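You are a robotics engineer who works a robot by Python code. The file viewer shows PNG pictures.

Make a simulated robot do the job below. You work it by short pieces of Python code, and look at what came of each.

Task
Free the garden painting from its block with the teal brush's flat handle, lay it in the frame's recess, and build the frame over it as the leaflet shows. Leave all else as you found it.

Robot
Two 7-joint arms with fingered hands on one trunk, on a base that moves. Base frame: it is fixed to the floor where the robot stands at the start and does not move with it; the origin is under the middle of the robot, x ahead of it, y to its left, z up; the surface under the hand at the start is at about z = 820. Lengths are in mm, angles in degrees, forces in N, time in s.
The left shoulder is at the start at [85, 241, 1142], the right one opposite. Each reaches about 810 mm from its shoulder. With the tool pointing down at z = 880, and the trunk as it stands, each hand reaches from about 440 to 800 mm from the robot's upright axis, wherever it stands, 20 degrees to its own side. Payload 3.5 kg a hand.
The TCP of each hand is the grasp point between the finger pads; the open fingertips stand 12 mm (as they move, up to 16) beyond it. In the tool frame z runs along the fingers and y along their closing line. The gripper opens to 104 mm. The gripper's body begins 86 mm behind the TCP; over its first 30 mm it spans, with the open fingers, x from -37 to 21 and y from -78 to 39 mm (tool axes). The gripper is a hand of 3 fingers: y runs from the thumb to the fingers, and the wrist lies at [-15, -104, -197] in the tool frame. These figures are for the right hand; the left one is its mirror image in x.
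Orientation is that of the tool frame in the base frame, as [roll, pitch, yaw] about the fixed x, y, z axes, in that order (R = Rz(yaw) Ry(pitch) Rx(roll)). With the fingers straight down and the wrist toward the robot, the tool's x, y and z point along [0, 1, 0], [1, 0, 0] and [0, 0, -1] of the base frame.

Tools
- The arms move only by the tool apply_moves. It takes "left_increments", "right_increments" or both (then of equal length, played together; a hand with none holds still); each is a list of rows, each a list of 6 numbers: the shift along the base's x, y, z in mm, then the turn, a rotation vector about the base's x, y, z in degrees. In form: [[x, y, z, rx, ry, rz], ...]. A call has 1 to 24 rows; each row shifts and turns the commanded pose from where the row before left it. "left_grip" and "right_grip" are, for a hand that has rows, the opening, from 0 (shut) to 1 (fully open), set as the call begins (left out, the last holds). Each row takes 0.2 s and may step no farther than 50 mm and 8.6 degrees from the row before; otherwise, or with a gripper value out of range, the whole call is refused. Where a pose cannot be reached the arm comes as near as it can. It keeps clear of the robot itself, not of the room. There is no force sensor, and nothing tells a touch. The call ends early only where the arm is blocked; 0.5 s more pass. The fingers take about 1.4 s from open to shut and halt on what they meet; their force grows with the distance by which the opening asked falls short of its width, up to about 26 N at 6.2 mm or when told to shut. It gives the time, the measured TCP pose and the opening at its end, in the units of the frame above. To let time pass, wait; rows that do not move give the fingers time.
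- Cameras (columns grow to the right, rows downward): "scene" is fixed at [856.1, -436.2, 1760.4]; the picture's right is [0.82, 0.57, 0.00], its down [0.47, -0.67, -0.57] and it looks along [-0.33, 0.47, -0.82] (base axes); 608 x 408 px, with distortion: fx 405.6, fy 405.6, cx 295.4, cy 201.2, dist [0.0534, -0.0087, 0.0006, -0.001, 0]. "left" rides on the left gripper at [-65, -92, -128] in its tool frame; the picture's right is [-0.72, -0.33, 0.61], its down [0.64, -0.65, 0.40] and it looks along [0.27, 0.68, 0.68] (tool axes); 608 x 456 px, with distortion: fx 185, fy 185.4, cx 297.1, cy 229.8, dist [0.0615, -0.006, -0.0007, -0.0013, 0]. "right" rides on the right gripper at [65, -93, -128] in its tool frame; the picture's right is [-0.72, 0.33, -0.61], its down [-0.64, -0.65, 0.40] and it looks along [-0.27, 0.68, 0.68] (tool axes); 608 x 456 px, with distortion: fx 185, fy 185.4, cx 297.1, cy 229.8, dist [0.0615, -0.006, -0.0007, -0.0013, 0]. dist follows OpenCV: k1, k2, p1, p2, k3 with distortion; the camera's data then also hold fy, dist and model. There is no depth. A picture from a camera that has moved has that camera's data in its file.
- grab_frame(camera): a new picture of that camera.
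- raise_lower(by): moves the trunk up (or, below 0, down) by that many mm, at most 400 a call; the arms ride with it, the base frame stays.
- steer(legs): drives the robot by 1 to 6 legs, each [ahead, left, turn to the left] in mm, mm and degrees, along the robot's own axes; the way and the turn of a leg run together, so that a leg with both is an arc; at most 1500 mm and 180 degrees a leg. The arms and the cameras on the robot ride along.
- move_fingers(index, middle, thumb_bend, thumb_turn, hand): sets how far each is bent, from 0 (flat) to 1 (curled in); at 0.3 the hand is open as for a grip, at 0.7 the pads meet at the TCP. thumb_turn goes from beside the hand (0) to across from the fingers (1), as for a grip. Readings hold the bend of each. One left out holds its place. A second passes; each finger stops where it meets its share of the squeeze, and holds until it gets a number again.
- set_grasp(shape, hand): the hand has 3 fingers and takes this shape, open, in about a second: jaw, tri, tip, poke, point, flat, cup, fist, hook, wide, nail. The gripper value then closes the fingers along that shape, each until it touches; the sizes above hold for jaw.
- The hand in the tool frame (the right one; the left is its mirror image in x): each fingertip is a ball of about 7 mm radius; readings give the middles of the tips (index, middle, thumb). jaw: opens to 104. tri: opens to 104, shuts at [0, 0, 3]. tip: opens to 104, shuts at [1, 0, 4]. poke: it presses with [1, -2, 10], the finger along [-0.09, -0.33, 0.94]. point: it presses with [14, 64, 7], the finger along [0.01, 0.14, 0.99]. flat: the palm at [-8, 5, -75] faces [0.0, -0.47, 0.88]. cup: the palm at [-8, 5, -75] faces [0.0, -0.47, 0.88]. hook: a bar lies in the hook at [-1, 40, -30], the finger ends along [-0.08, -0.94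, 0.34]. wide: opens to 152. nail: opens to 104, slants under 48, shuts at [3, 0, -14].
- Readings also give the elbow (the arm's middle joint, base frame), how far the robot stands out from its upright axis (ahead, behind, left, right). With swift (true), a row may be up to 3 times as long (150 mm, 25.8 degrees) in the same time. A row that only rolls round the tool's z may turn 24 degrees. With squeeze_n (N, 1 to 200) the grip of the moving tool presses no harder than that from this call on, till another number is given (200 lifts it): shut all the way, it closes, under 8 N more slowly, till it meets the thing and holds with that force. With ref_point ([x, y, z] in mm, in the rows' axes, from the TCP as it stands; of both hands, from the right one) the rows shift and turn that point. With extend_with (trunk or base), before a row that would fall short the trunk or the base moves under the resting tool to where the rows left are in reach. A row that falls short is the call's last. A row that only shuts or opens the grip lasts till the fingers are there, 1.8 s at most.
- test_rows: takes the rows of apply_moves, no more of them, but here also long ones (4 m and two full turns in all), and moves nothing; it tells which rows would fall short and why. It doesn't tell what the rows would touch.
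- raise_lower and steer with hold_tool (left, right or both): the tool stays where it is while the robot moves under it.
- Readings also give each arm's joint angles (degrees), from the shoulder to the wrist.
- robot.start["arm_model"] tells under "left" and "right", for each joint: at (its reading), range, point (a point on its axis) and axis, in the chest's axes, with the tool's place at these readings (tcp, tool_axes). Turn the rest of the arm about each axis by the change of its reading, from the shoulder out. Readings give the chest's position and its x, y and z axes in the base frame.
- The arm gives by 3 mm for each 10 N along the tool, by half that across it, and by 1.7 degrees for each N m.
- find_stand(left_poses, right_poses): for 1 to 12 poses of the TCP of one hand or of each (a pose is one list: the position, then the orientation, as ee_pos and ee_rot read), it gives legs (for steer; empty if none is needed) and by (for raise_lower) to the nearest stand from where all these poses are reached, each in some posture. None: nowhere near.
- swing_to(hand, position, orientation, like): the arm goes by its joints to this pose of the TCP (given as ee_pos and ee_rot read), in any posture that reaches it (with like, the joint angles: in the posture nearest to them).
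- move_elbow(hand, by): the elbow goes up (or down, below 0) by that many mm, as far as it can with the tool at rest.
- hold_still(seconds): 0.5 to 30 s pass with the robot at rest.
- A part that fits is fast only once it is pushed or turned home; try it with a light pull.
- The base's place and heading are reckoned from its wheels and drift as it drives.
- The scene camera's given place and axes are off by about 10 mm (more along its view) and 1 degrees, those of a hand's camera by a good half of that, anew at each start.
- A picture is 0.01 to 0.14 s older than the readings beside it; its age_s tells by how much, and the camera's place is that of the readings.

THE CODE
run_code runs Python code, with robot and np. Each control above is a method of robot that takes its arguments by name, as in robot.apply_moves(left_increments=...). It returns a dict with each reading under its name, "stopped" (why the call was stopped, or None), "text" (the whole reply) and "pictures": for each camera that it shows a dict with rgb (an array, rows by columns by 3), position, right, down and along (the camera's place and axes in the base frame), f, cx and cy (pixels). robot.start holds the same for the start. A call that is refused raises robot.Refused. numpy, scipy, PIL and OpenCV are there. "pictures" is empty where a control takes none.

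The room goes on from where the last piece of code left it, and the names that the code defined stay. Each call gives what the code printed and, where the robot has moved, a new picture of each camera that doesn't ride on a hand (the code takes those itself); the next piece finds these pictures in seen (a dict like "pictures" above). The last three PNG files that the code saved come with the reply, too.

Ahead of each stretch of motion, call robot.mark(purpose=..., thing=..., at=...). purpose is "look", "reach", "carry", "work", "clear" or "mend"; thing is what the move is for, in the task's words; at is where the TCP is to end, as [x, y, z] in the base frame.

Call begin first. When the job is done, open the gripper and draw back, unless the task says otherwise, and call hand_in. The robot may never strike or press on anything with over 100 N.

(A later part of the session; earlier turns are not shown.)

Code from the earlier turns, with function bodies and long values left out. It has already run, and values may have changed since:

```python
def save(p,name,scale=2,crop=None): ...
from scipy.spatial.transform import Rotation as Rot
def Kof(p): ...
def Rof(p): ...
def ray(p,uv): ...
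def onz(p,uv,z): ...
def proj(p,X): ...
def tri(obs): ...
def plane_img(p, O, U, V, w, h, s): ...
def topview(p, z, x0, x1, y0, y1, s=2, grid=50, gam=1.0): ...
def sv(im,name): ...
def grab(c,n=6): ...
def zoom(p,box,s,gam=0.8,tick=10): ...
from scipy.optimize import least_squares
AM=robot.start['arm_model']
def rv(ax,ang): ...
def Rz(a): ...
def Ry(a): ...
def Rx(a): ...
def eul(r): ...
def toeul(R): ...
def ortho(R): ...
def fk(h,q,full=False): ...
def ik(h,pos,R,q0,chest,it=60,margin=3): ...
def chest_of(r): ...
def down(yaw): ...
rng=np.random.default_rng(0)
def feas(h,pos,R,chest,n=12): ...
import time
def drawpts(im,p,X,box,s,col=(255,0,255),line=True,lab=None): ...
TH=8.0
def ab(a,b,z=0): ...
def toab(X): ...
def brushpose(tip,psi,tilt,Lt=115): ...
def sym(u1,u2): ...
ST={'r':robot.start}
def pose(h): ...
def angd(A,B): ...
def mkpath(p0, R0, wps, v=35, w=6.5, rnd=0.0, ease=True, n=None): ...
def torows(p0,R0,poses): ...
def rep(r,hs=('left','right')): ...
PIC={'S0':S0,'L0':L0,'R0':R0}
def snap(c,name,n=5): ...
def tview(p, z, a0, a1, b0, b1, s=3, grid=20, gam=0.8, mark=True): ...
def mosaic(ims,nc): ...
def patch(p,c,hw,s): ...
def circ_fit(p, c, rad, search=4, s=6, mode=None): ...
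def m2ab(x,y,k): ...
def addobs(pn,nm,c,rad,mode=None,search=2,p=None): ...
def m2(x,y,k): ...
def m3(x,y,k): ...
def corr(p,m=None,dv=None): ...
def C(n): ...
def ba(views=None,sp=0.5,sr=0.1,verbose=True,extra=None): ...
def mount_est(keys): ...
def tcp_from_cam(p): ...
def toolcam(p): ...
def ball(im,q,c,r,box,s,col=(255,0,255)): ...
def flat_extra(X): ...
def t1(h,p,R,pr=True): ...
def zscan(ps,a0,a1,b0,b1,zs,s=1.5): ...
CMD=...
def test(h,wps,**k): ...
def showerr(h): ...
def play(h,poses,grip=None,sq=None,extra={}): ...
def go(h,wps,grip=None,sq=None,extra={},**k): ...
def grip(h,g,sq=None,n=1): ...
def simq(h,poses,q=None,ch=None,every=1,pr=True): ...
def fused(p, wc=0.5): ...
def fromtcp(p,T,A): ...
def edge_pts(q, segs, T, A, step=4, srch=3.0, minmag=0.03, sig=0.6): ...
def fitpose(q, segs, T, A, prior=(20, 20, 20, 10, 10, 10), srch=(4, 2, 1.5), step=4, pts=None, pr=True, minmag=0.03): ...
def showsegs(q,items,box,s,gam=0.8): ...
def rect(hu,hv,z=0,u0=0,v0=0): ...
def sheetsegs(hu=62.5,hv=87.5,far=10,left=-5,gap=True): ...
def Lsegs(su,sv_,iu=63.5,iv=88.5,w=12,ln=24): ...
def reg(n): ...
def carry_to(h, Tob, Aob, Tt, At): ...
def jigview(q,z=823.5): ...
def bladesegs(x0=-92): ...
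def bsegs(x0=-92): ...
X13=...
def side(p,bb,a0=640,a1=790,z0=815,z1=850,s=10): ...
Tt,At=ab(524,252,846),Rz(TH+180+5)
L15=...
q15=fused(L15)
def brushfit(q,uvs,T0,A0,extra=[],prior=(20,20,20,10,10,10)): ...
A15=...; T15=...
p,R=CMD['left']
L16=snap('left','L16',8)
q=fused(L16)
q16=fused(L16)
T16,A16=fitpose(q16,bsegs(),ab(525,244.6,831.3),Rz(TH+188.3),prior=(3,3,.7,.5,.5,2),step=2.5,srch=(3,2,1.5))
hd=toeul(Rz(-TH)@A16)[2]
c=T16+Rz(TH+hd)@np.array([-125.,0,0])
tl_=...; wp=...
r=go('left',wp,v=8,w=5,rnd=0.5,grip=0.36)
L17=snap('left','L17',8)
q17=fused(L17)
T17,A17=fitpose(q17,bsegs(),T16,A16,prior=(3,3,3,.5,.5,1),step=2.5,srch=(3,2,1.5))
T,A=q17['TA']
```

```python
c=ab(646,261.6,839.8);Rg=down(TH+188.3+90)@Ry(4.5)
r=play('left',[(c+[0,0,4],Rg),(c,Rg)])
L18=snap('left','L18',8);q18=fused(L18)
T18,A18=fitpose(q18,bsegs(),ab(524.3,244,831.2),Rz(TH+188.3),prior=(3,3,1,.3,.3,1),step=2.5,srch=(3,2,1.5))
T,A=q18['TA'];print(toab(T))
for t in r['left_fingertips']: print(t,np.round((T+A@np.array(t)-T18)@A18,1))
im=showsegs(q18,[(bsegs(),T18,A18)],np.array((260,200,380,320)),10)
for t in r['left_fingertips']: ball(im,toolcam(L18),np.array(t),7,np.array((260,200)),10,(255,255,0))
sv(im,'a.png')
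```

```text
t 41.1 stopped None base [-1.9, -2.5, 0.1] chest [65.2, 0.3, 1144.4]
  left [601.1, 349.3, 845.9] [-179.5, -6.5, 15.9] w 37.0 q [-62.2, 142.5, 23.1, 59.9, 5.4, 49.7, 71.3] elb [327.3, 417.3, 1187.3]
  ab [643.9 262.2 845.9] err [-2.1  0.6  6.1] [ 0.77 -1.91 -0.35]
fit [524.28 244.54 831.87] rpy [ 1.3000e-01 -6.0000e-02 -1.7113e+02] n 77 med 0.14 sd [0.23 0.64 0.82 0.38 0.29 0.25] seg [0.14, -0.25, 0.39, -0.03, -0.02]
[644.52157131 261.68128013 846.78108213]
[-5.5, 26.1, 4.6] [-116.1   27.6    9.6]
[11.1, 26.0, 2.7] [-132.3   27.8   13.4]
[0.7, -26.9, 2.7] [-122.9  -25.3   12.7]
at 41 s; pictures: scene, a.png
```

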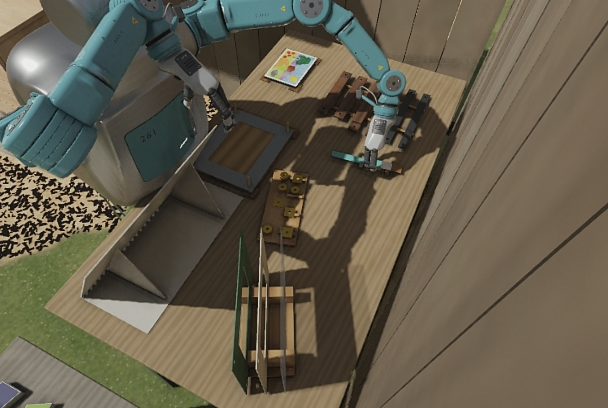

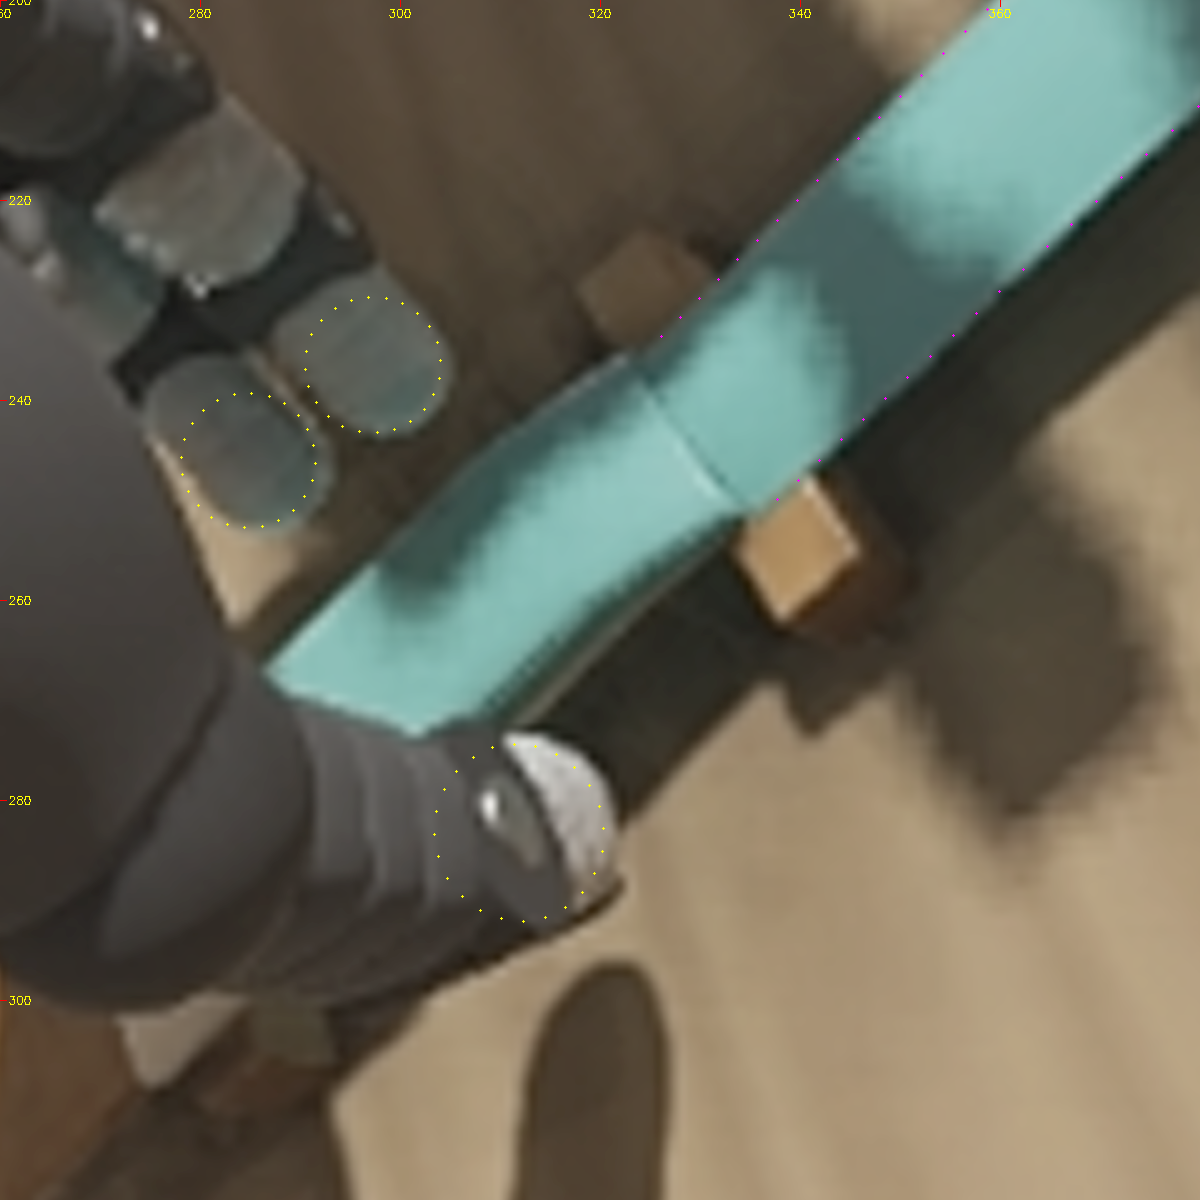

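```python
def resync(h,q=None):
    CMD[h]=pose(h) if q is None else q['TA']
p,R=CMD['left'];CMD['left']=(p+ab(-1.9,0.4,6.8),Rot.from_rotvec(np.radians(ab(0.75,-1.75,-0.3))).as_matrix()@R)
c=ab(645,261.8,839.8);Rg=down(TH+188.5+90)@Ry(4)
r=play('left',[(c+[0,0,3],Rg),(c,Rg)])
L19=snap('left','L19',8);q19=fused(L19)
T19,A19=fitpose(q19,bsegs(),ab(524.3,244,831.4),Rz(TH+188.5),prior=(3,3,1.5,.3,.3,1),step=2.5,srch=(3,2,1.5))
T,A=q19['TA'];print(toab(T))
for t in [(-6,26,3.7),(11,26,4),(0,-27,3)]: print(t,np.round((T+A@np.array(t)-T19)@A19,1))
```

```text
t 41.9 stopped None base [-1.9, -2.5, 0.1] chest [65.2, 0.4, 1144.4]
  left [602.7, 348.3, 839.0] [-179.8, -4.1, 16.4] w 37.0 q [-65.3, 143.9, 23.7, 55.2, 6.6, 53.3, 72.5] elb [331.7, 408.3, 1178.3]
  ab [645.3 261.  839. ] err [ 0.3 -0.8 -0.8] [ 0.21 -0.07 -0.09]
fit [524.77 244.37 831.45] rpy [ 4.0000e-02 -8.0000e-02 -1.7104e+02] n 77 med 0.12 sd [0.25 0.59 0.73 0.3  0.31 0.26] seg [0.1, -0.31, 0.39, 0.03, -0.03]
[645.93504534 261.67222095 839.57583478]
(-6, 26, 3.7) [-116.4   27.7    4.1]
(11, 26, 4) [-133.4   27.9    5. ]
(0, -27, 3) [-122.8  -25.2    5.4]
at 42 s; pictures: scene
```

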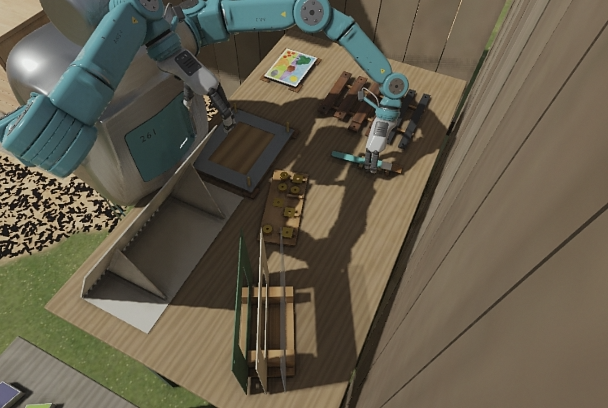

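```python
r=grip('left',0.0,sq=6,n=1)
r=robot.hold_still(seconds=0.5);ST['r']=r;print(r['left_grip_width'],r['left_fingertips']);showerr('left')
def chk(name,T0,A0,prior=(5,5,5,3,3,3),box=(250,120,480,340)):
    p=snap('left',name,8);q=fused(p)
    Tn,An=fitpose(q,bsegs(),T0,A0,prior=prior,step=2.5,srch=(5,3,2,1.5));T,A=q['TA']
    print('tips on brush',[np.round((T+A@np.array(t)-Tn)@An,1).tolist() for t in p['tips']])
    print('in tool',np.round(A.T@(Tn-T),2),np.round(toeul(A.T@An),2),'uv',np.round(proj(q,np.array([[0,0,0],[-90,0,0]])@An.T+Tn),2).tolist())
    sv(showsegs(q,[(bsegs(),Tn,An)],np.array(box),6),'a.png');return Tn,An
T20,A20=chk('L20',T19,A19)
```

```text
t 43.3 stopped None base [-1.9, -2.5, 0.1] chest [65.3, 0.4, 1144.4]
  left [602.9, 348.6, 839.2] [-179.8, -4.1, 16.4] w 16.9 q [-65.2, 143.8, 23.6, 55.2, 6.5, 53.3, 72.4] elb [331.7, 408.3, 1178.3]
  ab [645.5 261.3 839.2] err [ 0.5 -0.5 -0.6] [ 0.21 -0.07 -0.09]
  tips [[-6.7, 14.3, 3.7], [11.6, 14.2, 3.9], [-0.2, -20.5, 2.8]] bend [0.64, 0.64, 0.61, 1.0]
16.2 [[-6.7, 14.3, 3.7], [11.6, 14.2, 3.9], [-0.2, -20.5, 2.8]]
  ab [645.5 261.2 839.2] err [ 0.5 -0.6 -0.6] [ 0.21 -0.07 -0.09]
fit [524.78 244.49 830.73] rpy [   0.96   -0.37 -171.27] n 77 med 0.11 sd [0.9  2.41 3.04 1.63 1.11 0.78] seg [0.02, -0.01, 0.37, -0.02, -0.05]
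tips on brush [[-116.1, 15.6, 5.3], [-134.3, 15.6, 6.5], [-122.6, -19.1, 7.4]]
in tool [-122.91   -0.72    0.14] [-178.87    4.51  179.77] uv [[421.4, 155.59], [331.21, 238.11]]
at 44 s; pictures: scene, a.png
```

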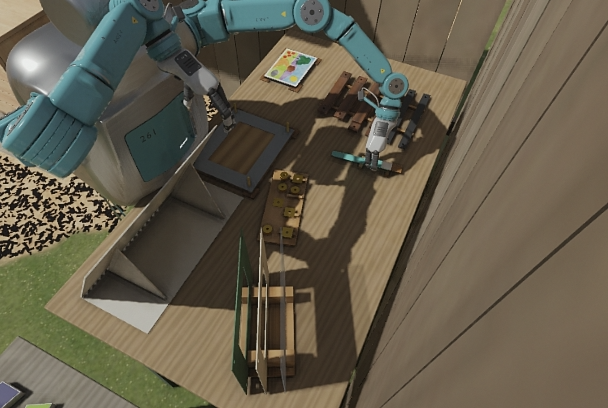

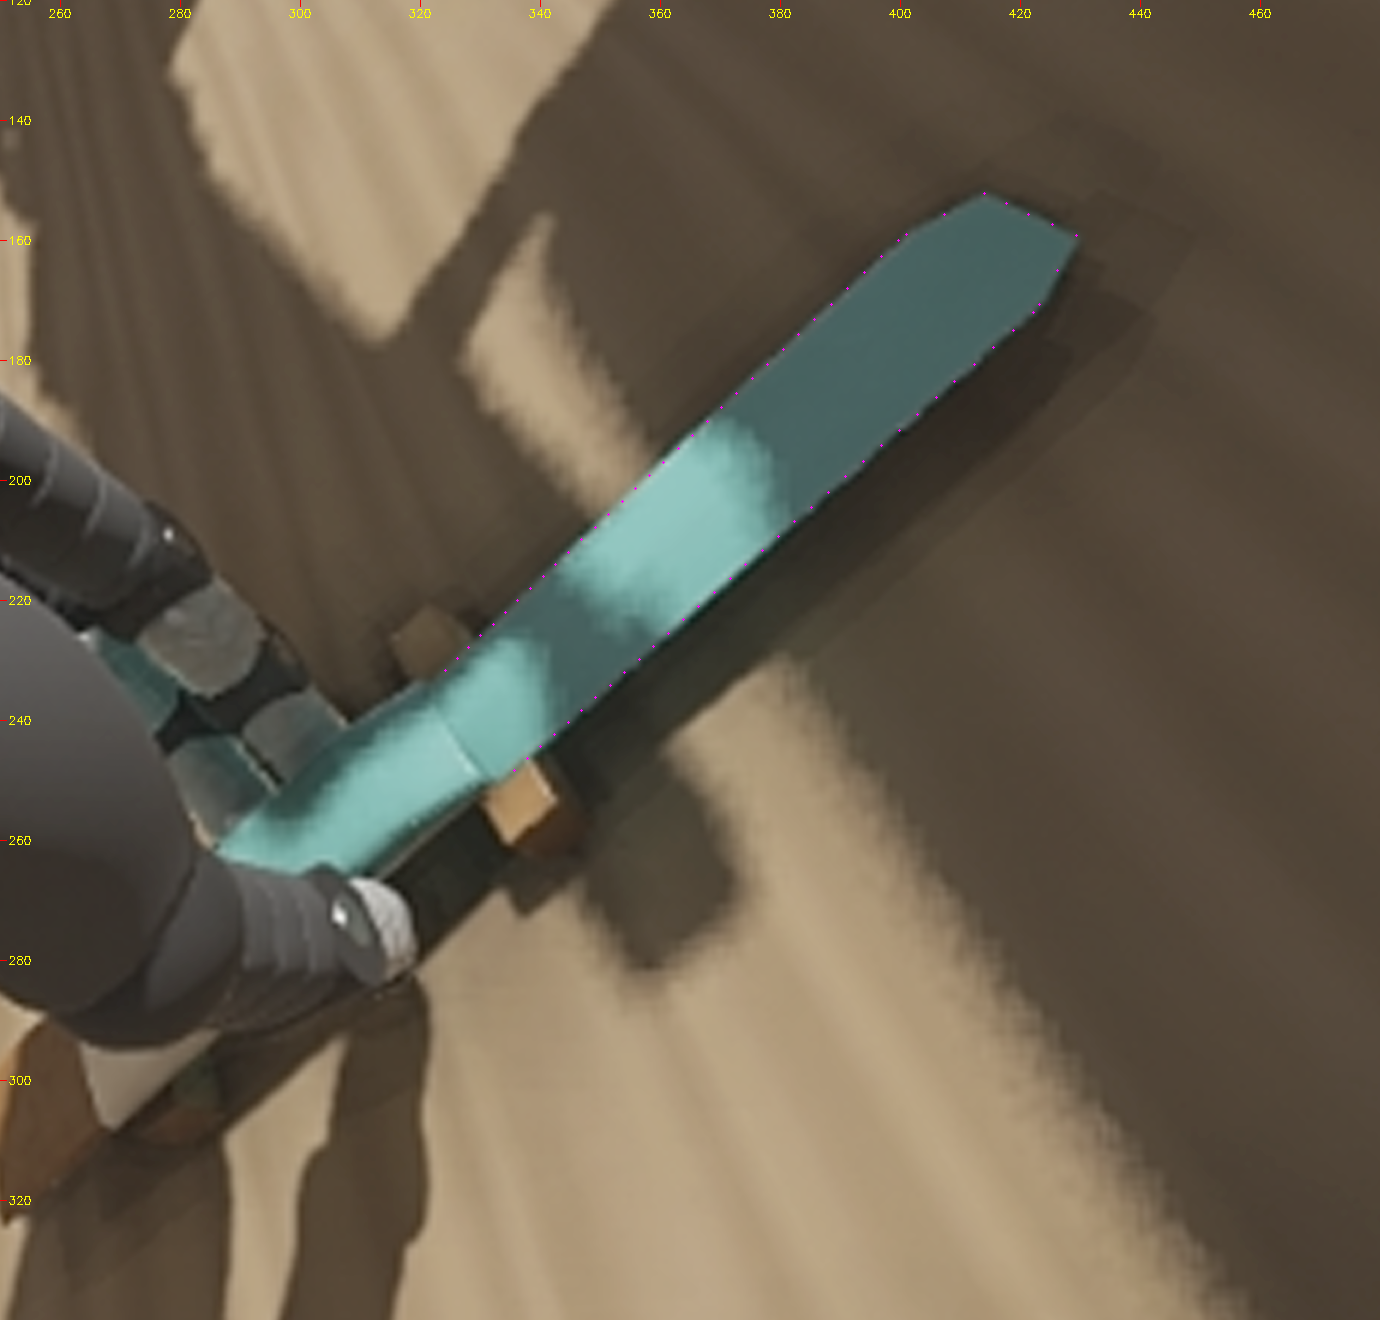

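```python
robot.mark(purpose='carry',thing='teal brush',at=ab(80,620,880).round().tolist())
p,R=CMD['left']
r=play('left',[(p,R),(p,R),(p+ab(0,0,4),R),(p+ab(-2,0,14),R),(p+ab(-8,2,30),R),(p+ab(-14,4,40),R)],grip=0,sq=16)
print(r['left_fingertips'])
T21,A21=chk('L21',T20+ab(-14,4,40),A20)
```

```text
t 45.4 stopped None base [-1.9, -2.5, 0.1] chest [65.4, 0.4, 1144.4]
  left [585.9, 350.8, 879.0] [-179.9, -4.0, 16.4] w 14.9 q [-55.3, 141.0, 19.8, 64.8, 4.3, 52.0, 75.0] elb [317.2, 423.6, 1214.5]
  ab [629.  265.8 879. ] err [-2.   0.  -0.8] [ 0.1   0.01 -0.09]
[[-5.6, 13.9, 5.3], [11.6, 14.2, 3.9], [0.2, -18.2, 2.9]]
fit [507.46 250.46 868.09] rpy [   1.02   -0.3  -173.14] n 77 med 0.1 sd [1.05 2.7  3.51 1.92 1.1  0.77] seg [0.09, -0.19, 0.27, 0.03, -0.07]
tips on brush [[-117.8, 13.5, 5.8], [-134.8, 13.4, 8.4], [-122.5, -18.7, 9.2]]
in tool [-123.07   -2.88    2.58] [-178.82    4.26 -178.36] uv [[424.54, 158.77], [332.06, 238.27]]
at 45 s; pictures: scene, a.png
```

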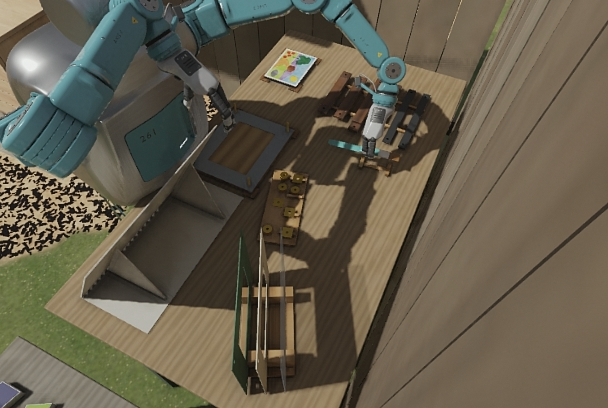

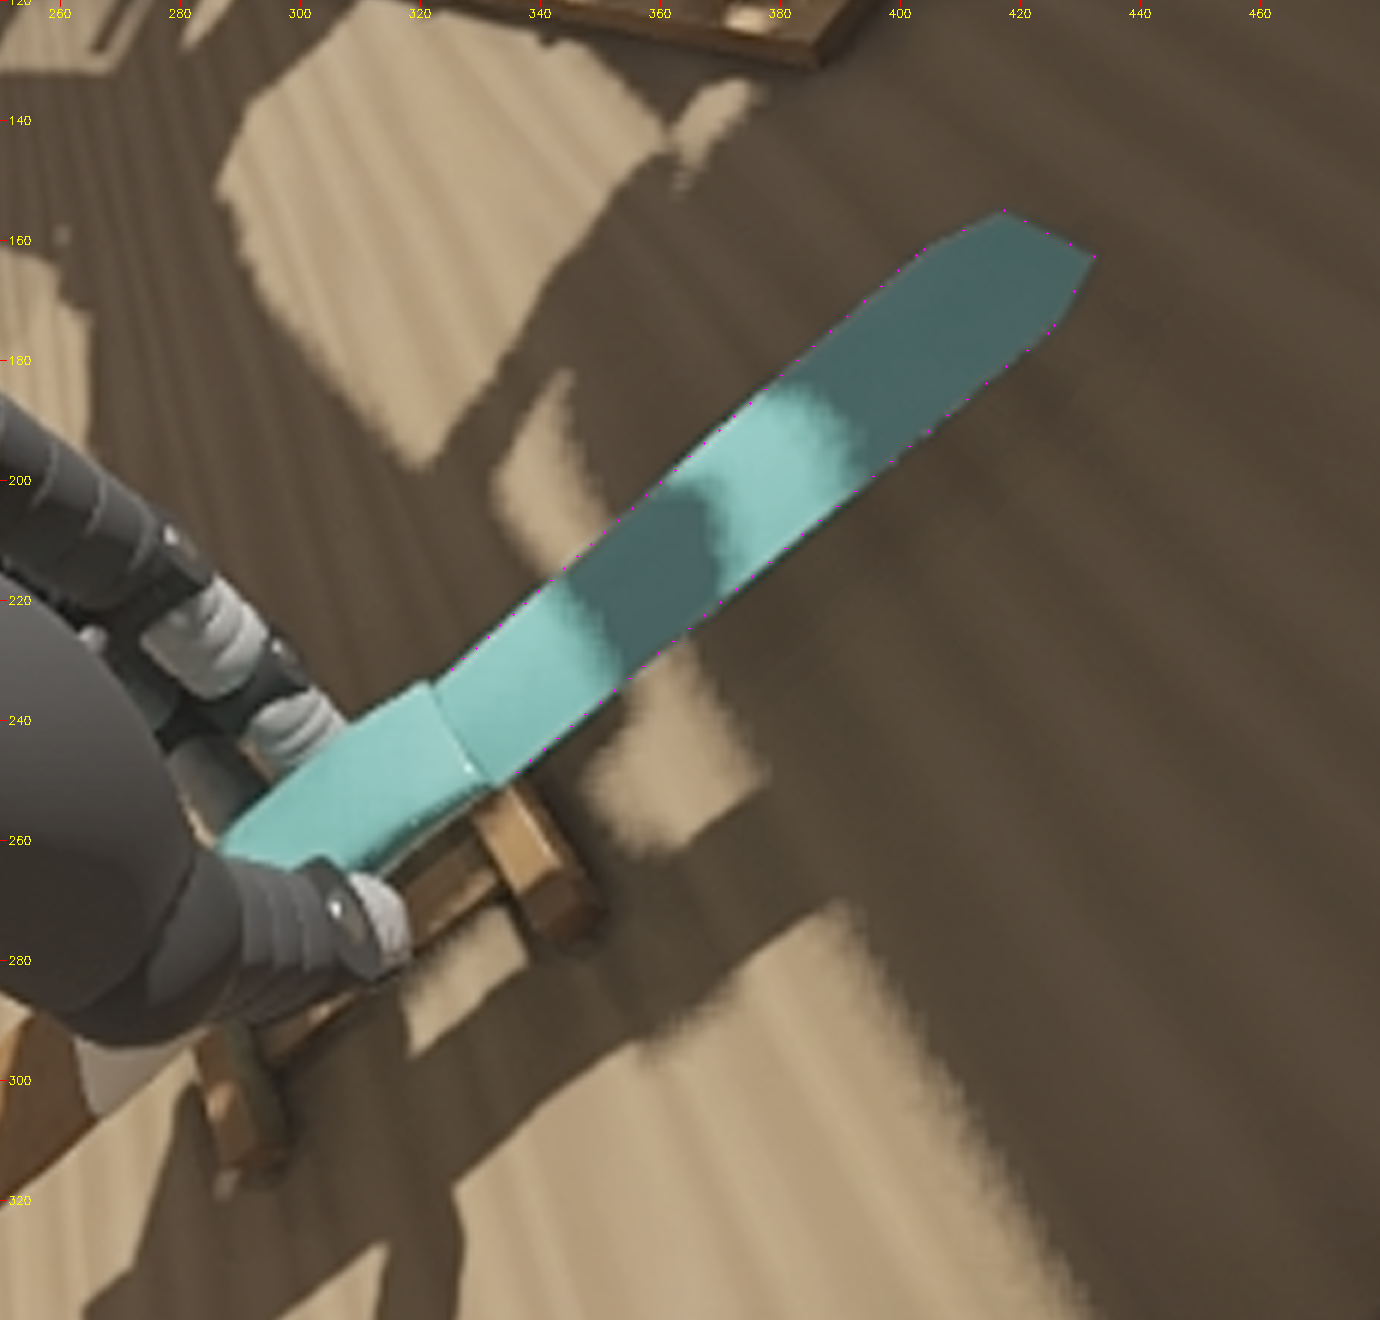

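```python
q21=fused(L21:=PIC['L21']);T,A=q21['TA']
BT=np.array([-123.0,-2.3,1.3]);BA=eul([180,4.6,-178.7])   # brush in the tool frame (first estimate)
JC=np.array([228.6,553.3])
def bl(u,v,psi,z=831.0,pitch=0,roll=0):
    # hand pose for blade tip at block coordinates (u,v), heading psi; pitch>0 = tip down
    Ab=Rz(TH+psi)@Ry(pitch)@Rx(roll);R=Ab@BA.T
    return ab(JC[0]+u,JC[1]+v,z)-R@BT,R
appr=[(ab(450,470,890),down(TH-40)@Ry(4)),(ab(250,640,885),down(TH+20)@Ry(4)),bl(-85,8,-20,860)]
right=[bl(-85,8,-20),bl(-38,-5,-20),bl(-38,-50,0),bl(-40,-68,30),bl(0,-68,30),bl(72,-68,30)]
left=[bl(-40,-68,30),bl(-38,-30,-10),bl(-38,60,-30),bl(-35,62,-50),bl(45,62,-60),bl(58,55,-75),bl(52,0,-105),bl(44,-40,-120),bl(44,-100,-120)]
def chest_at(dz,pitch,cx): return (np.array([cx,0,1144+dz]),Ry(pitch))
o=simq('left',mkpath(*CMD['left'],appr,rnd=1.5),every=5)
for dz,pt,cx in [(100,10.4,65),(100,5,35)]:
    print('trunk',dz,pt);ch=chest_at(dz,pt,cx)
    q=o[-1][0]
    for f in np.linspace(0,1,6): q,e=ik('left',*appr[-1],q,chest_at(dz*f,10.4+(pt-10.4)*f,65+(cx-65)*f))
    o2=simq('left',mkpath(*appr[-1],right+left,v=25,w=8),q,ch,every=4)
```

```text
0 [621. 277. 880.] [-53 139  18  68   4  50  76] 0.0 elb [ 362.  386. 1222.]
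5 [511. 401. 887.] [-13 120 -19  97  -3  31  84] 0.0 elb [ 236.  477. 1263.]
10 [402. 511. 889.] [ 26 125 -66 109   8  21  79] 0.0 elb [ 127.  491. 1289.]
15 [296. 601. 886.] [ 44 133 -92 111  19  11  79] 0.0 elb [  47.  478. 1295.]
20 [173. 627. 880.] [  49  144 -110  119  -56   -8  169] 0.002 elb [  -2.  445. 1314.]
25 [ 41. 605. 872.] [  39  144 -127  128  -34  -30  169] 0.06 elb [  20.  438. 1335.]
26 [ 28. 603. 871.] [  39  144 -129  129  -32  -31  169] 0.065 elb [  19.  438. 1334.]
trunk 100 10.4
0 [ 28. 603. 860.] [  74  143 -144  117  -21  -31  141] 0.0 elb [ -71.  448. 1324.]
4 [ 73. 561. 842.] [  84  144 -144  126   -3  -47  125] 0.008 elb [ -85.  448. 1284.]
8 [ 74. 468. 842.] [  92  144 -144  141   18  -77  133] 0.128 elb [ -89.  448. 1251.]
12 [129. 424. 842.] [ 116  144 -144  141   32 -102  138] 0.191 elb [ -73.  446. 1155.]
16 [161. 424. 842.] [ 123  144 -144  141   32 -108  136] 0.198 elb [ -61.  444. 1129.]
20 [ 81. 444. 842.] [  99  144 -144  141   26  -86  137] 0.164 elb [ -88.  448. 1221.]
24 [ 70. 540. 842.] [  84  144 -144  131    1  -53  125] 0.039 elb [ -85.  448. 1284.]
28 [ 80. 638. 842.] [  82  140 -139  110   -5  -27  122] 0.0 elb [ -65.  464. 1287.]
32 [115. 709. 842.] [  92  136 -136   85  -19    4  113] 0.0 elb [ -52.  477. 1250.]
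36 [213. 721. 842.] [  92  122 -134   79  -19    7  114] 0.0 elb [  10.  510. 1242.]
40 [287. 695. 842.] [ 108  117 -136   67  -27   31   95] 0.0 elb [  43.  518. 1205.]
44 [333. 617. 842.] [ 110  113 -136   74  -33   41   83] 0.0 elb [  66.  523. 1204.]
47 [333. 560. 842.] [ 100  115 -131   90  -38   29   90] 0.0 elb [  48.  521. 1222.]
trunk 100 5
0 [ 28. 603. 860.] [  52  126 -142  120  -27  -42  166] 0.0 elb [  -9.  501. 1337.]
4 [ 73. 561. 842.] [  50  117 -136  128  -10  -56  163] 0.0 elb [  30.  520. 1312.]
8 [ 74. 468. 842.] [  70  113 -144  141   17  -79  169] 0.036 elb [  28.  527. 1264.]
12 [129. 424. 842.] [  93  112 -144  141   43  -91  169] 0.119 elb [  31.  527. 1223.]
16 [161. 424. 842.] [  97  107 -144  138   48  -92  169] 0.12 elb [  57.  531. 1216.]
20 [ 81. 444. 842.] [  79  114 -144  141   31  -83  169] 0.092 elb [  21.  526. 1249.]
24 [ 70. 540. 842.] [  60  120 -141  132   -5  -61  157] 0.0 elb [   0.  514. 1302.]
28 [ 80. 638. 842.] [  59  123 -137  112  -18  -35  154] 0.0 elb [  -7.  509. 1314.]
32 [115. 709. 842.] [  84  131 -136   88  -52   -1  150] 0.0 elb [ -61.  494. 1258.]
36 [213. 721. 842.] [  89  120 -133   80  -53    6  149] 0.0 elb [  -7.  518. 1237.]
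40 [287. 695. 842.] [ 120  120 -136   67  -56   37  113] 0.0 elb [  12.  514. 1167.]
44 [333. 617. 842.] [ 127  117 -141   72  -56   48   97] 0.0 elb [  37.  518. 1160.]
47 [333. 560. 842.] [ 117  119 -137   88  -63   38  108] 0.0 elb [  14.  517. 1175.]
at 45 s; pictures: none, as the robot has not moved
```

```python
RG={h:np.array(AM[h]['range']) for h in AM}
def margin(h,q): return np.minimum(q-RG[h][:,0],RG[h][:,1]-q).min()
def ikc(h,p,R,q,ch,steps=6):
    # IK, then slide in the null space away from the joint limits
    q,e=ik(h,p,R,q,ch,30,0.5);mid=RG[h].mean(1);hw=(RG[h][:,1]-RG[h][:,0])/2
    for k in range(steps):
        T,A,pts,axs=fk(h,q,True);J=np.vstack([np.cross(axs,T-pts).T/200,axs.T]);n=np.linalg.svd(J)[2][-1]
        cost=lambda q:np.exp(-np.minimum(q-RG[h][:,0],RG[h][:,1]-q)/12).sum()
        c=[cost(q+s*n) for s in (-4,0,4)];i=int(np.argmin(c))
        if i==1: break
        q,e=ik(h,p,R,q+(i-1)*4*n,ch,10,0.5)
    return q,e
def stand_chest(a,b,hd,dz=0,pitch=10.4,cx=65.5):
    # a,b in table axes, hd = heading in the base frame
    return (ab(a,b,0)+Rz(hd)@np.array([cx,0,1144+dz]),Rz(hd)@Ry(pitch))
cut=mkpath(*right[0],right[1:]+left,v=60,w=15,ease=False)
print(len(cut));t0=time.time()
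res_=[]
for a_ in [-200,-280,-350]:
  for b_ in [80,180,280]:
    for hd in [0,20]:
        ch=stand_chest(a_,b_,hd);best=(-9,)
        for q0 in [[45,135,-105,115,30,10,90],[60,60,-30,110,60,-70,110],[90,70,-60,110,80,-60,110]]:
            q,e=ikc('left',*cut[0],np.array(q0,float),ch,25);ms=[];qs=[]
            for p,R in cut:
                q,e=ikc('left',p,R,q,ch,4);ms.append(margin('left',q) if e<3e-3 else -1);qs.append(q)
                if ms[-1]<0: break
            if min(ms)>best[0]: best=(min(ms),np.round(qs[0]).astype(int),np.round(qs[int(np.argmin(ms))]).astype(int),int(np.argmin(ms)))
        print(a_,b_,hd,best)
print(time.time()-t0)
```

```text
21
-200 80 0 (-1, array([ 54, 119, -89, 144,  35, -74, 129]), array([ 41, 105, -68, 144,  53, -92, 146]), 1)
-200 80 20 (-1, array([ 81,  84, -94, 135,  41, -96, 116]), array([  89,   53,  -98,  124,   79, -114,  172]), 3)
-200 180 0 (-1, array([ -5, 104, -24, 143,  54, -90, 145]), array([ -5, 104, -24, 143,  54, -90, 145]), 0)
-200 180 20 (-1, array([ 105,   62, -122,  143,   50, -105,  144]), array([  90,   44, -100,  130,   78, -114,  172]), 2)
-200 280 0 (-1, array([  92,   59, -116,  144,   69, -114,  172]), array([  92,   59, -116,  144,   69, -114,  172]), 0)
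-200 280 20 (-1, array([ 105,   35, -121,  143,   67, -107,  171]), array([  92,   31, -103,  132,   77, -114,  172]), 1)
-280 80 0 (-1, array([ 37, 108, -63, 132,  46, -77, 127]), array([  76,   76,  -84,  126,   77, -114,  172]), 3)
-280 80 20 (-1, array([  96,   70, -106,  120,   47,  -94,  116]), array([  94,   40, -101,  108,   80, -114,  172]), 3)
-280 180 0 (-1, array([-16,  99,  -5, 142,  49, -97, 142]), array([ -66,  117,   52,  131,   83, -101,  172]), 2)
-280 180 20 (-1, array([ 107,   52, -120,  127,   57,  -99,  138]), array([  95,   32, -103,  114,   79, -114,  172]), 2)
-280 280 0 (-1, array([ 104,   63, -122,  144,   62, -109,  164]), array([ 104,   63, -122,  144,   62, -109,  164]), 0)
-280 280 20 (-1, array([ 110,   31, -122,  126,   70,  -99,  157]), array([  94,   15, -102,  102,   87, -114,  172]), 2)
-350 80 0 (-1, array([  2, 103, -22, 120,  53, -78, 123]), array([ 127,   50, -146,  106,   99,  -89,  172]), 7)
-350 80 20 (-1, array([  99,   58, -108,  104,   51,  -90,  113]), array([ 88,  26, -72,   2,  90, -44, -28]), 16)
-350 180 0 (-1, array([  94,   81, -106,  129,   50, -102,  131]), array([  90,   52,  -95,  105,   86, -114,  172]), 3)
-350 180 20 (-1, array([ 107,   44, -118,  110,   60,  -94,  131]), array([ 89,  15, -61,   2,  89, -51, -52]), 18)
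-350 280 0 (-1, array([ 109,   59, -123,  130,   64, -103,  154]), array([  92,   41,  -98,  109,   85, -114,  172]), 2)
-350 280 20 (-1, array([ 109,   26, -120,  110,   71,  -96,  146]), array([  89,  -22,  -91,   18,   67, -113,  146]), 5)
4.17421293258667
at 45 s; pictures: none, as the robot has not moved
```

```python
def trackbest(h,poses,ch,nst=10,seeds=[]):
    best=(-9,None,None,-1);starts=[]
    for i in range(nst+len(seeds)):
        q0=np.array(seeds[i],float) if i<len(seeds) else rng.uniform(RG[h][:,0],RG[h][:,1])
        q,e=ikc(h,*poses[0],q0,ch,25)
        if e>3e-3 or any(np.abs(q-s).max()<12 for s in starts): continue
        starts.append(q);ms=[];qs=[]
        for p,R in poses:
            q,e=ikc(h,p,R,q,ch,4);ms.append(margin(h,q) if e<3e-3 else -1);qs.append(q)
            if ms[-1]<0: break
        sc=min(ms) if min(ms)>0 else -1+len(ms)/100
        if sc>best[0]: best=(round(sc,2),np.round(qs[0]).astype(int).tolist(),np.round(qs[-1]).astype(int).tolist(),int(np.argmin(ms)))
    return best
rightR=[bl(72,-72,24),bl(-40,-72,24),bl(-38,-50,0),bl(-38,-5,-20)]
left2=[bl(-38,60,-30),bl(-35,62,-50),bl(45,62,-55),bl(62,30,-62),bl(52,10,-105),bl(44,-40,-118),bl(44,-100,-120)]
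cut=[rightR[0]]+mkpath(*rightR[0],rightR[1:]+left2,v=60,w=15,ease=False);print(len(cut));t0=time.time()
for dz,pt,cx in [(100,7,45),(200,3,20)]:
  for a_ in [0,-100,-200]:
    for b_ in [0,100,200]:
      for hd in [0,25]:
        if a_==0 and hd: continue
        b=trackbest('left',cut,stand_chest(a_,b_,hd,dz,pt,cx),10,[[90,60,-90,120,70,-100,160],[90,60,-90,120,-110,100,-20]])
        if b[0]>-0.9: print(dz,a_,b_,hd,b)
print(time.time()-t0)
```

```text
16
100 -100 0 0 (np.float64(5.57), [1, 77, -31, 123, 52, -105, 164], [-15, 53, 31, 75, 86, -61, -61], 2)
100 -100 0 25 (-0.86, [81, 45, -109, 103, 64, -101, 162], [64, 40, -33, 17, 87, -58, -79], 13)
100 -100 100 25 (np.float64(0.93), [12, -22, -3, 105, -63, -113, 78], [52, 53, -61, 80, 81, -42, -32], 0)
100 -200 0 0 (-0.86, [70, 71, -97, 103, 64, -98, 160], [56, 57, -7, 2, 82, -61, -89], 13)
100 -200 0 25 (-0.88, [87, 28, -115, 75, 73, -94, 150], [69, 33, -39, 12, 74, -40, -43], 11)
100 -200 100 0 (np.float64(2.45), [22, -19, 29, 107, -65, -109, 74], [12, 68, -17, 78, 88, -41, -37], 1)
100 -200 100 25 (-0.86, [32, -21, -1, 78, -57, -113, 89], [72, 26, -52, 11, 94, -49, -68], 13)
100 -200 200 25 (-0.86, [89, 2, -120, 73, -91, 96, -9], [101, 35, -144, 68, -82, 6, -172], 13)
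200 0 0 0 (np.float64(5.0), [69, -17, 139, 115, -44, -21, 2], [-19, 37, 38, 68, 80, -61, -80], 2)
200 0 100 0 (np.float64(4.37), [-24, -8, 11, 119, -37, -106, 103], [-24, 26, 35, 92, 66, -58, -63], 5)
200 0 200 0 (np.float64(2.32), [-24, -17, -3, 116, 132, 109, -69], [32, 82, -94, 108, 145, 21, -77], 5)
200 -100 0 0 (-0.87, [3, 59, -38, 101, 36, -101, 155], [25, 60, -69, 11, -4, 42, 85], 12)
200 -100 0 25 (-0.88, [58, 36, -96, 79, 50, -95, 152], [46, 38, -38, 21, 88, -32, -52], 11)
200 -100 100 0 (np.float64(9.03), [-3, -12, 18, 105, -46, -105, 95], [-10, 57, -7, 77, 88, -32, -49], 1)
200 -100 100 25 (np.float64(9.0), [12, -11, -8, 82, -45, -106, 100], [45, 36, -56, 50, 90, -38, -58], 0)
200 -100 200 25 (np.float64(3.54), [10, -17, -19, 78, -46, -111, 112], [44, 37, -68, 70, 67, -31, -23], 0)
200 -200 0 0 (-0.88, [41, 56, -74, 79, 51, -93, 152], [56, 58, -146, 26, 56, 25, 88], 11)
200 -200 100 0 (-0.86, [40, 45, -70, 83, 48, -104, 161], [40, 48, -35, 11, 116, -42, -85], 13)
200 -200 100 25 (-0.88, [64, 7, -103, 46, 60, -92, 147], [56, 23, -52, 11, 80, -25, -34], 11)
200 -200 200 25 (-0.86, [60, -6, -100, 39, 58, -97, 152], [54, 21, -61, 25, 92, -32, -54], 13)
24.92937970161438
at 45 s; pictures: none, as the robot has not moved
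```

```python
appr=[(ab(450,470,890),down(TH-40)@Ry(4)),(ab(250,660,885),down(TH+10)@Ry(4)),bl(-78,16,-52,850)]
run1=[bl(-78,16,-52),bl(-45,-22,-52),bl(-42,50,-52),bl(-30,62,-55),bl(50,62,-58),bl(60,35,-68),bl(50,10,-105),bl(44,-30,-120),bl(44,-100,-120)]
run2=[bl(75,-60,-130,870),bl(75,-70,-235,870),bl(72,-75,-238),bl(42,-55,-238),bl(20,-62,-235),bl(-50,-55,-240),bl(-55,-22,-255),bl(-80,-22,-262)]
o=simq('left',mkpath(*CMD['left'],appr,rnd=1.5),every=5)
o1=simq('left',mkpath(*appr[-1],run1,v=25,w=8),o[-1][0],every=3)
o2=simq('left',mkpath(*run1[-1],run2,v=25,w=8),o1[-1][0],every=3)
allp=appr+run1+run2
t=robot.test_rows(left_increments=torows(*CMD['left'],allp));print(t['text'])
```

```text
0 [621. 277. 880.] [-53 139  18  68   4  50  76] 0.0 elb [ 362.  386. 1221.]
5 [513. 399. 886.] [-13 121 -18  97  -3  31  84] 0.0 elb [ 238.  477. 1263.]
10 [397. 520. 889.] [ 26 124 -67 107   8  24  77] 0.0 elb [ 125.  492. 1287.]
15 [275. 634. 885.] [ 45 132 -97 102  19  21  75] 0.0 elb [  47.  482. 1287.]
20 [118. 664. 867.] [  58  144 -120  105   40   14   61] 0.0 elb [ -32.  447. 1285.]
22 [ 75. 666. 861.] [  55  144 -126  105   63   18   43] 0.0 elb [ -28.  445. 1292.]
0 [ 75. 666. 850.] [  58  144 -127  104   63   16   41] 0.0 elb [ -35.  448. 1282.]
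3 [108. 639. 842.] [  58  144 -124  112   94   12   11] 0.001 elb [ -33.  448. 1283.]
6 [120. 708. 842.] [  48  130 -124   95   73   23   44] 0.0 elb [  33.  487. 1272.]
9 [190. 718. 842.] [  42  125 -112   92   71   19   49] 0.0 elb [  66.  498. 1266.]
12 [252. 699. 842.] [  33  121 -102   90   60   25   52] 0.0 elb [ 100.  504. 1262.]
15 [294. 686. 842.] [ 24 116 -93  79  44  40  54] 0.0 elb [ 132.  512. 1243.]
18 [329. 639. 842.] [ 19 115 -83  79  31  46  51] 0.0 elb [ 145.  511. 1241.]
21 [333. 571. 842.] [ 22 121 -82  98  32  35  45] 0.0 elb [ 133.  501. 1269.]
22 [333. 560. 842.] [ 23 122 -82 101  33  33  44] 0.0 elb [ 131.  499. 1272.]
0 [341. 564. 849.] [ 21 122 -79  99  31  35  46] 0.0 elb [ 137.  499. 1273.]
3 [382. 579. 881.] [ 10 120 -65  85  20  49  53] 0.0 elb [ 168.  497. 1269.]
6 [380. 533. 881.] [  7 120 -57  86   8  57  46] 0.0 elb [ 180.  495. 1267.]
9 [378. 487. 881.] [  1 120 -46  89  -4  63  40] 0.0 elb [ 197.  491. 1267.]
12 [376. 441. 881.] [ -7 120 -32  94 -16  67  34] 0.0 elb [ 219.  483. 1267.]
15 [375. 395. 881.] [-16 124 -17 100 -25  70  29] 0.0 elb [ 248.  467. 1271.]
18 [354. 382. 842.] [-24 123 -13 105 -31  65  26] 0.0 elb [ 264.  466. 1255.]
21 [284. 392. 842.] [ -8 123 -34 117 -34  57  23] 0.0 elb [ 225.  475. 1278.]
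24 [218. 406. 842.] [ -4 128 -46 127 -43  51  14] 0.0 elb [ 214.  466. 1300.]
27 [166. 410. 842.] [ -6 132 -53 136 -55  43  10] 0.0 elb [ 219.  454. 1314.]
every row is in reach
left fingertips at the last pose, as now bent (base frame): [[92.0, 430.0, 836.0], [96.0, 414.0, 839.0], [124.0, 434.0, 839.0]]
at 45 s; pictures: scene
```

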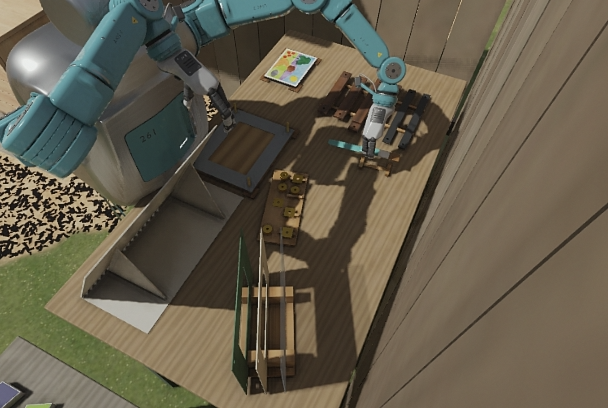

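```python
appr=[(ab(450,470,890),down(TH-40)@Ry(4)),(ab(250,660,885),down(TH+10)@Ry(4)),bl(-66,5,-56,846)]
r=go('left',appr,rnd=1.5,v=36,w=6)
L22=snap('left','L22',12);q=fused(L22);save(L22,'b.png',2)
T,A=q['TA']
T22,A22=chk('L22',T+A@BT,A@BA,box=(280,60,520,300))
```

```text
t 50.4 stopped None base [-1.9, -2.5, 0.1] chest [65.4, 0.2, 1145.3]
  left [-1.6, 666.0, 856.4] [-180.0, -4.8, 133.4] w 15.8 q [62.7, 146.7, -123.4, 105.3, 38.5, 11.9, 60.3] elb [-114.5, 428.4, 1276.8]
  ab [ 91.1 659.7 856.4] err [-2.6  0.1 -0.8] [0.1 0.2 0.1]
fit [160.01 558.67 844.6 ] rpy [ -1.     1.03 -55.49] n 77 med 0.11 sd [2.56 0.32 3.15 1.28 1.42 0.75] seg [-0.03, 0.03, 0.29, -0.03, -0.03]
tips on brush [[-117.4, 14.5, 4.6], [-134.4, 14.5, 7.1], [-122.5, -17.7, 6.8]]
in tool [-122.77   -2.46    2.07] [ 179.08    3.72 -179.14] uv [[423.57, 158.4], [331.4, 238.57]]
at 50 s; pictures: scene, b.png, a.png
```

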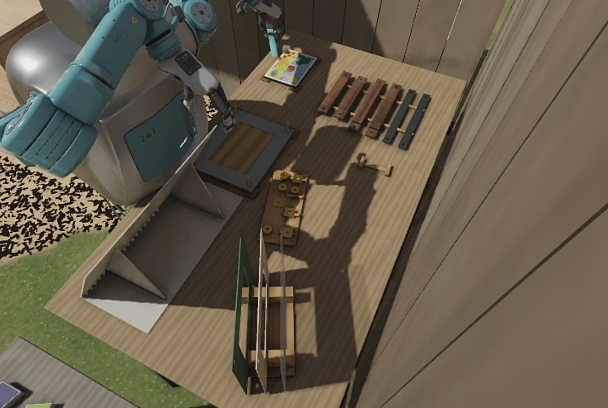

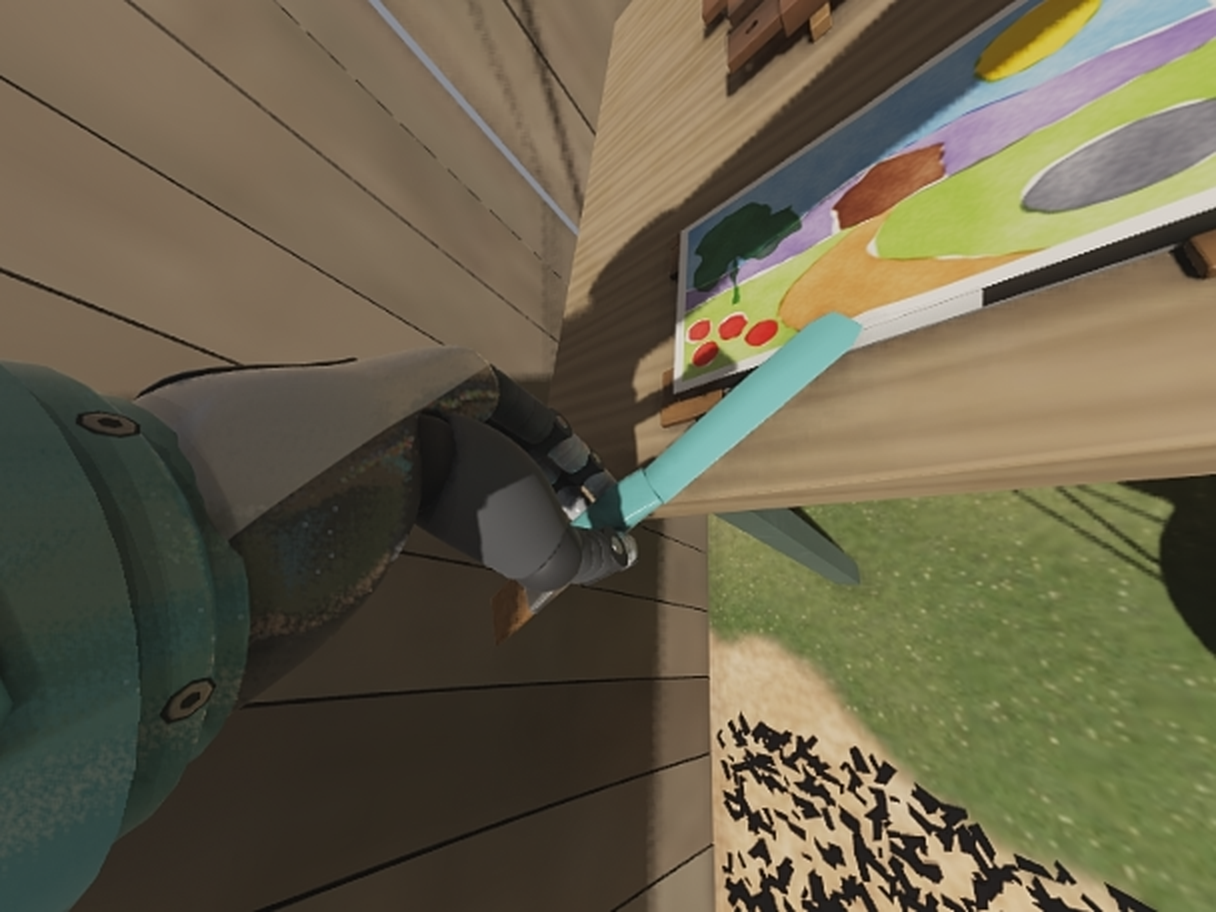

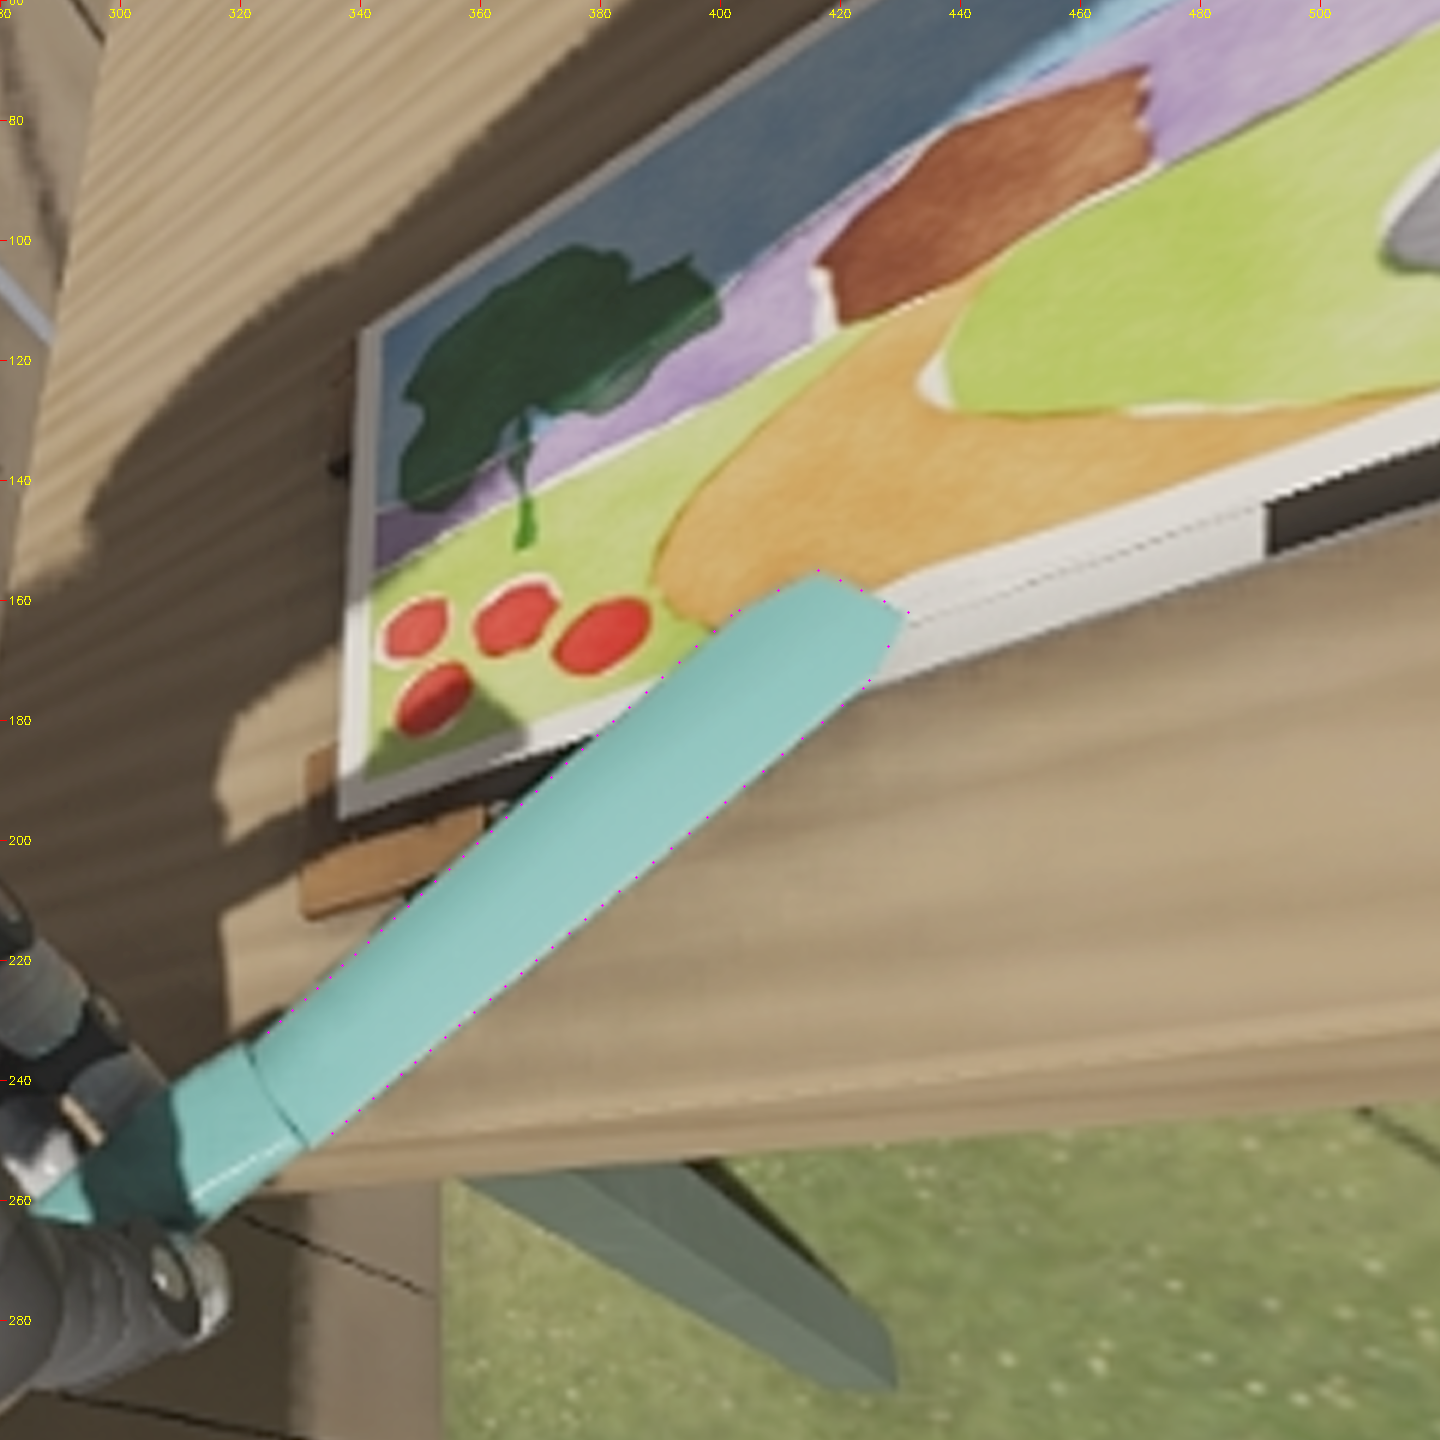

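```python
q22=fused(PIC['L22']);print('cam',toab(q22['position']))
def ssegs(parts):
    o=[]
    for ins in (0,6):
        u,v=62.5-ins,87.5-ins
        for side_,lo,hi in parts:
            lim=v if side_ in 'NF' else u;lo,hi=max(lo,-lim),min(hi,lim)
            o.append({'N':((-u,lo,0),(-u,hi,0)),'F':((u,lo,0),(u,hi,0)),'L':((lo,v,0),(hi,v,0)),'R':((lo,-v,0),(hi,-v,0))}[side_])
    return o
JIG=(ab(228.6,553.3,832.4),Rz(TH-0.13))
sg=ssegs([('N',-70,-30),('N',45,90),('L',-70,70),('F',-20,90)])
Tb,Ab=fitpose(q22,sg,*JIG,prior=(5,5,5,.4,.4,.4),srch=(5,3,2,1.5))
sv(showsegs(q22,[(sg,Tb,Ab)],np.array((310,110,560,250)),6,1.2),'a.png')
S3=snap('scene','S3',16);sv(showsegs(C('S3'),[(bsegs(),T22,A22),(rect(62.5,87.5),*JIG)],np.array((245,15,325,95)),14),'b.png')
im=plane_img(q22,Tb+Ab@np.array([-62.5,20,6]),Ab@[0,-1,0],[0,0,-1],100,22,15);sv(im,'c.png')
```

```text
cam [ 49.52481969 544.79123528 979.11096901]
fit [224.25 549.95 833.76] rpy [ 0.22 -0.82 -0.32] n 134 med 0.18 sd [1.08 0.84 0.99 0.28 0.36 0.22] seg [-0.17, -0.02, -0.19, 0.44, 0.1, 0.27, 0.24, -0.16]
at 50 s; pictures: a.png, b.png, c.png
```

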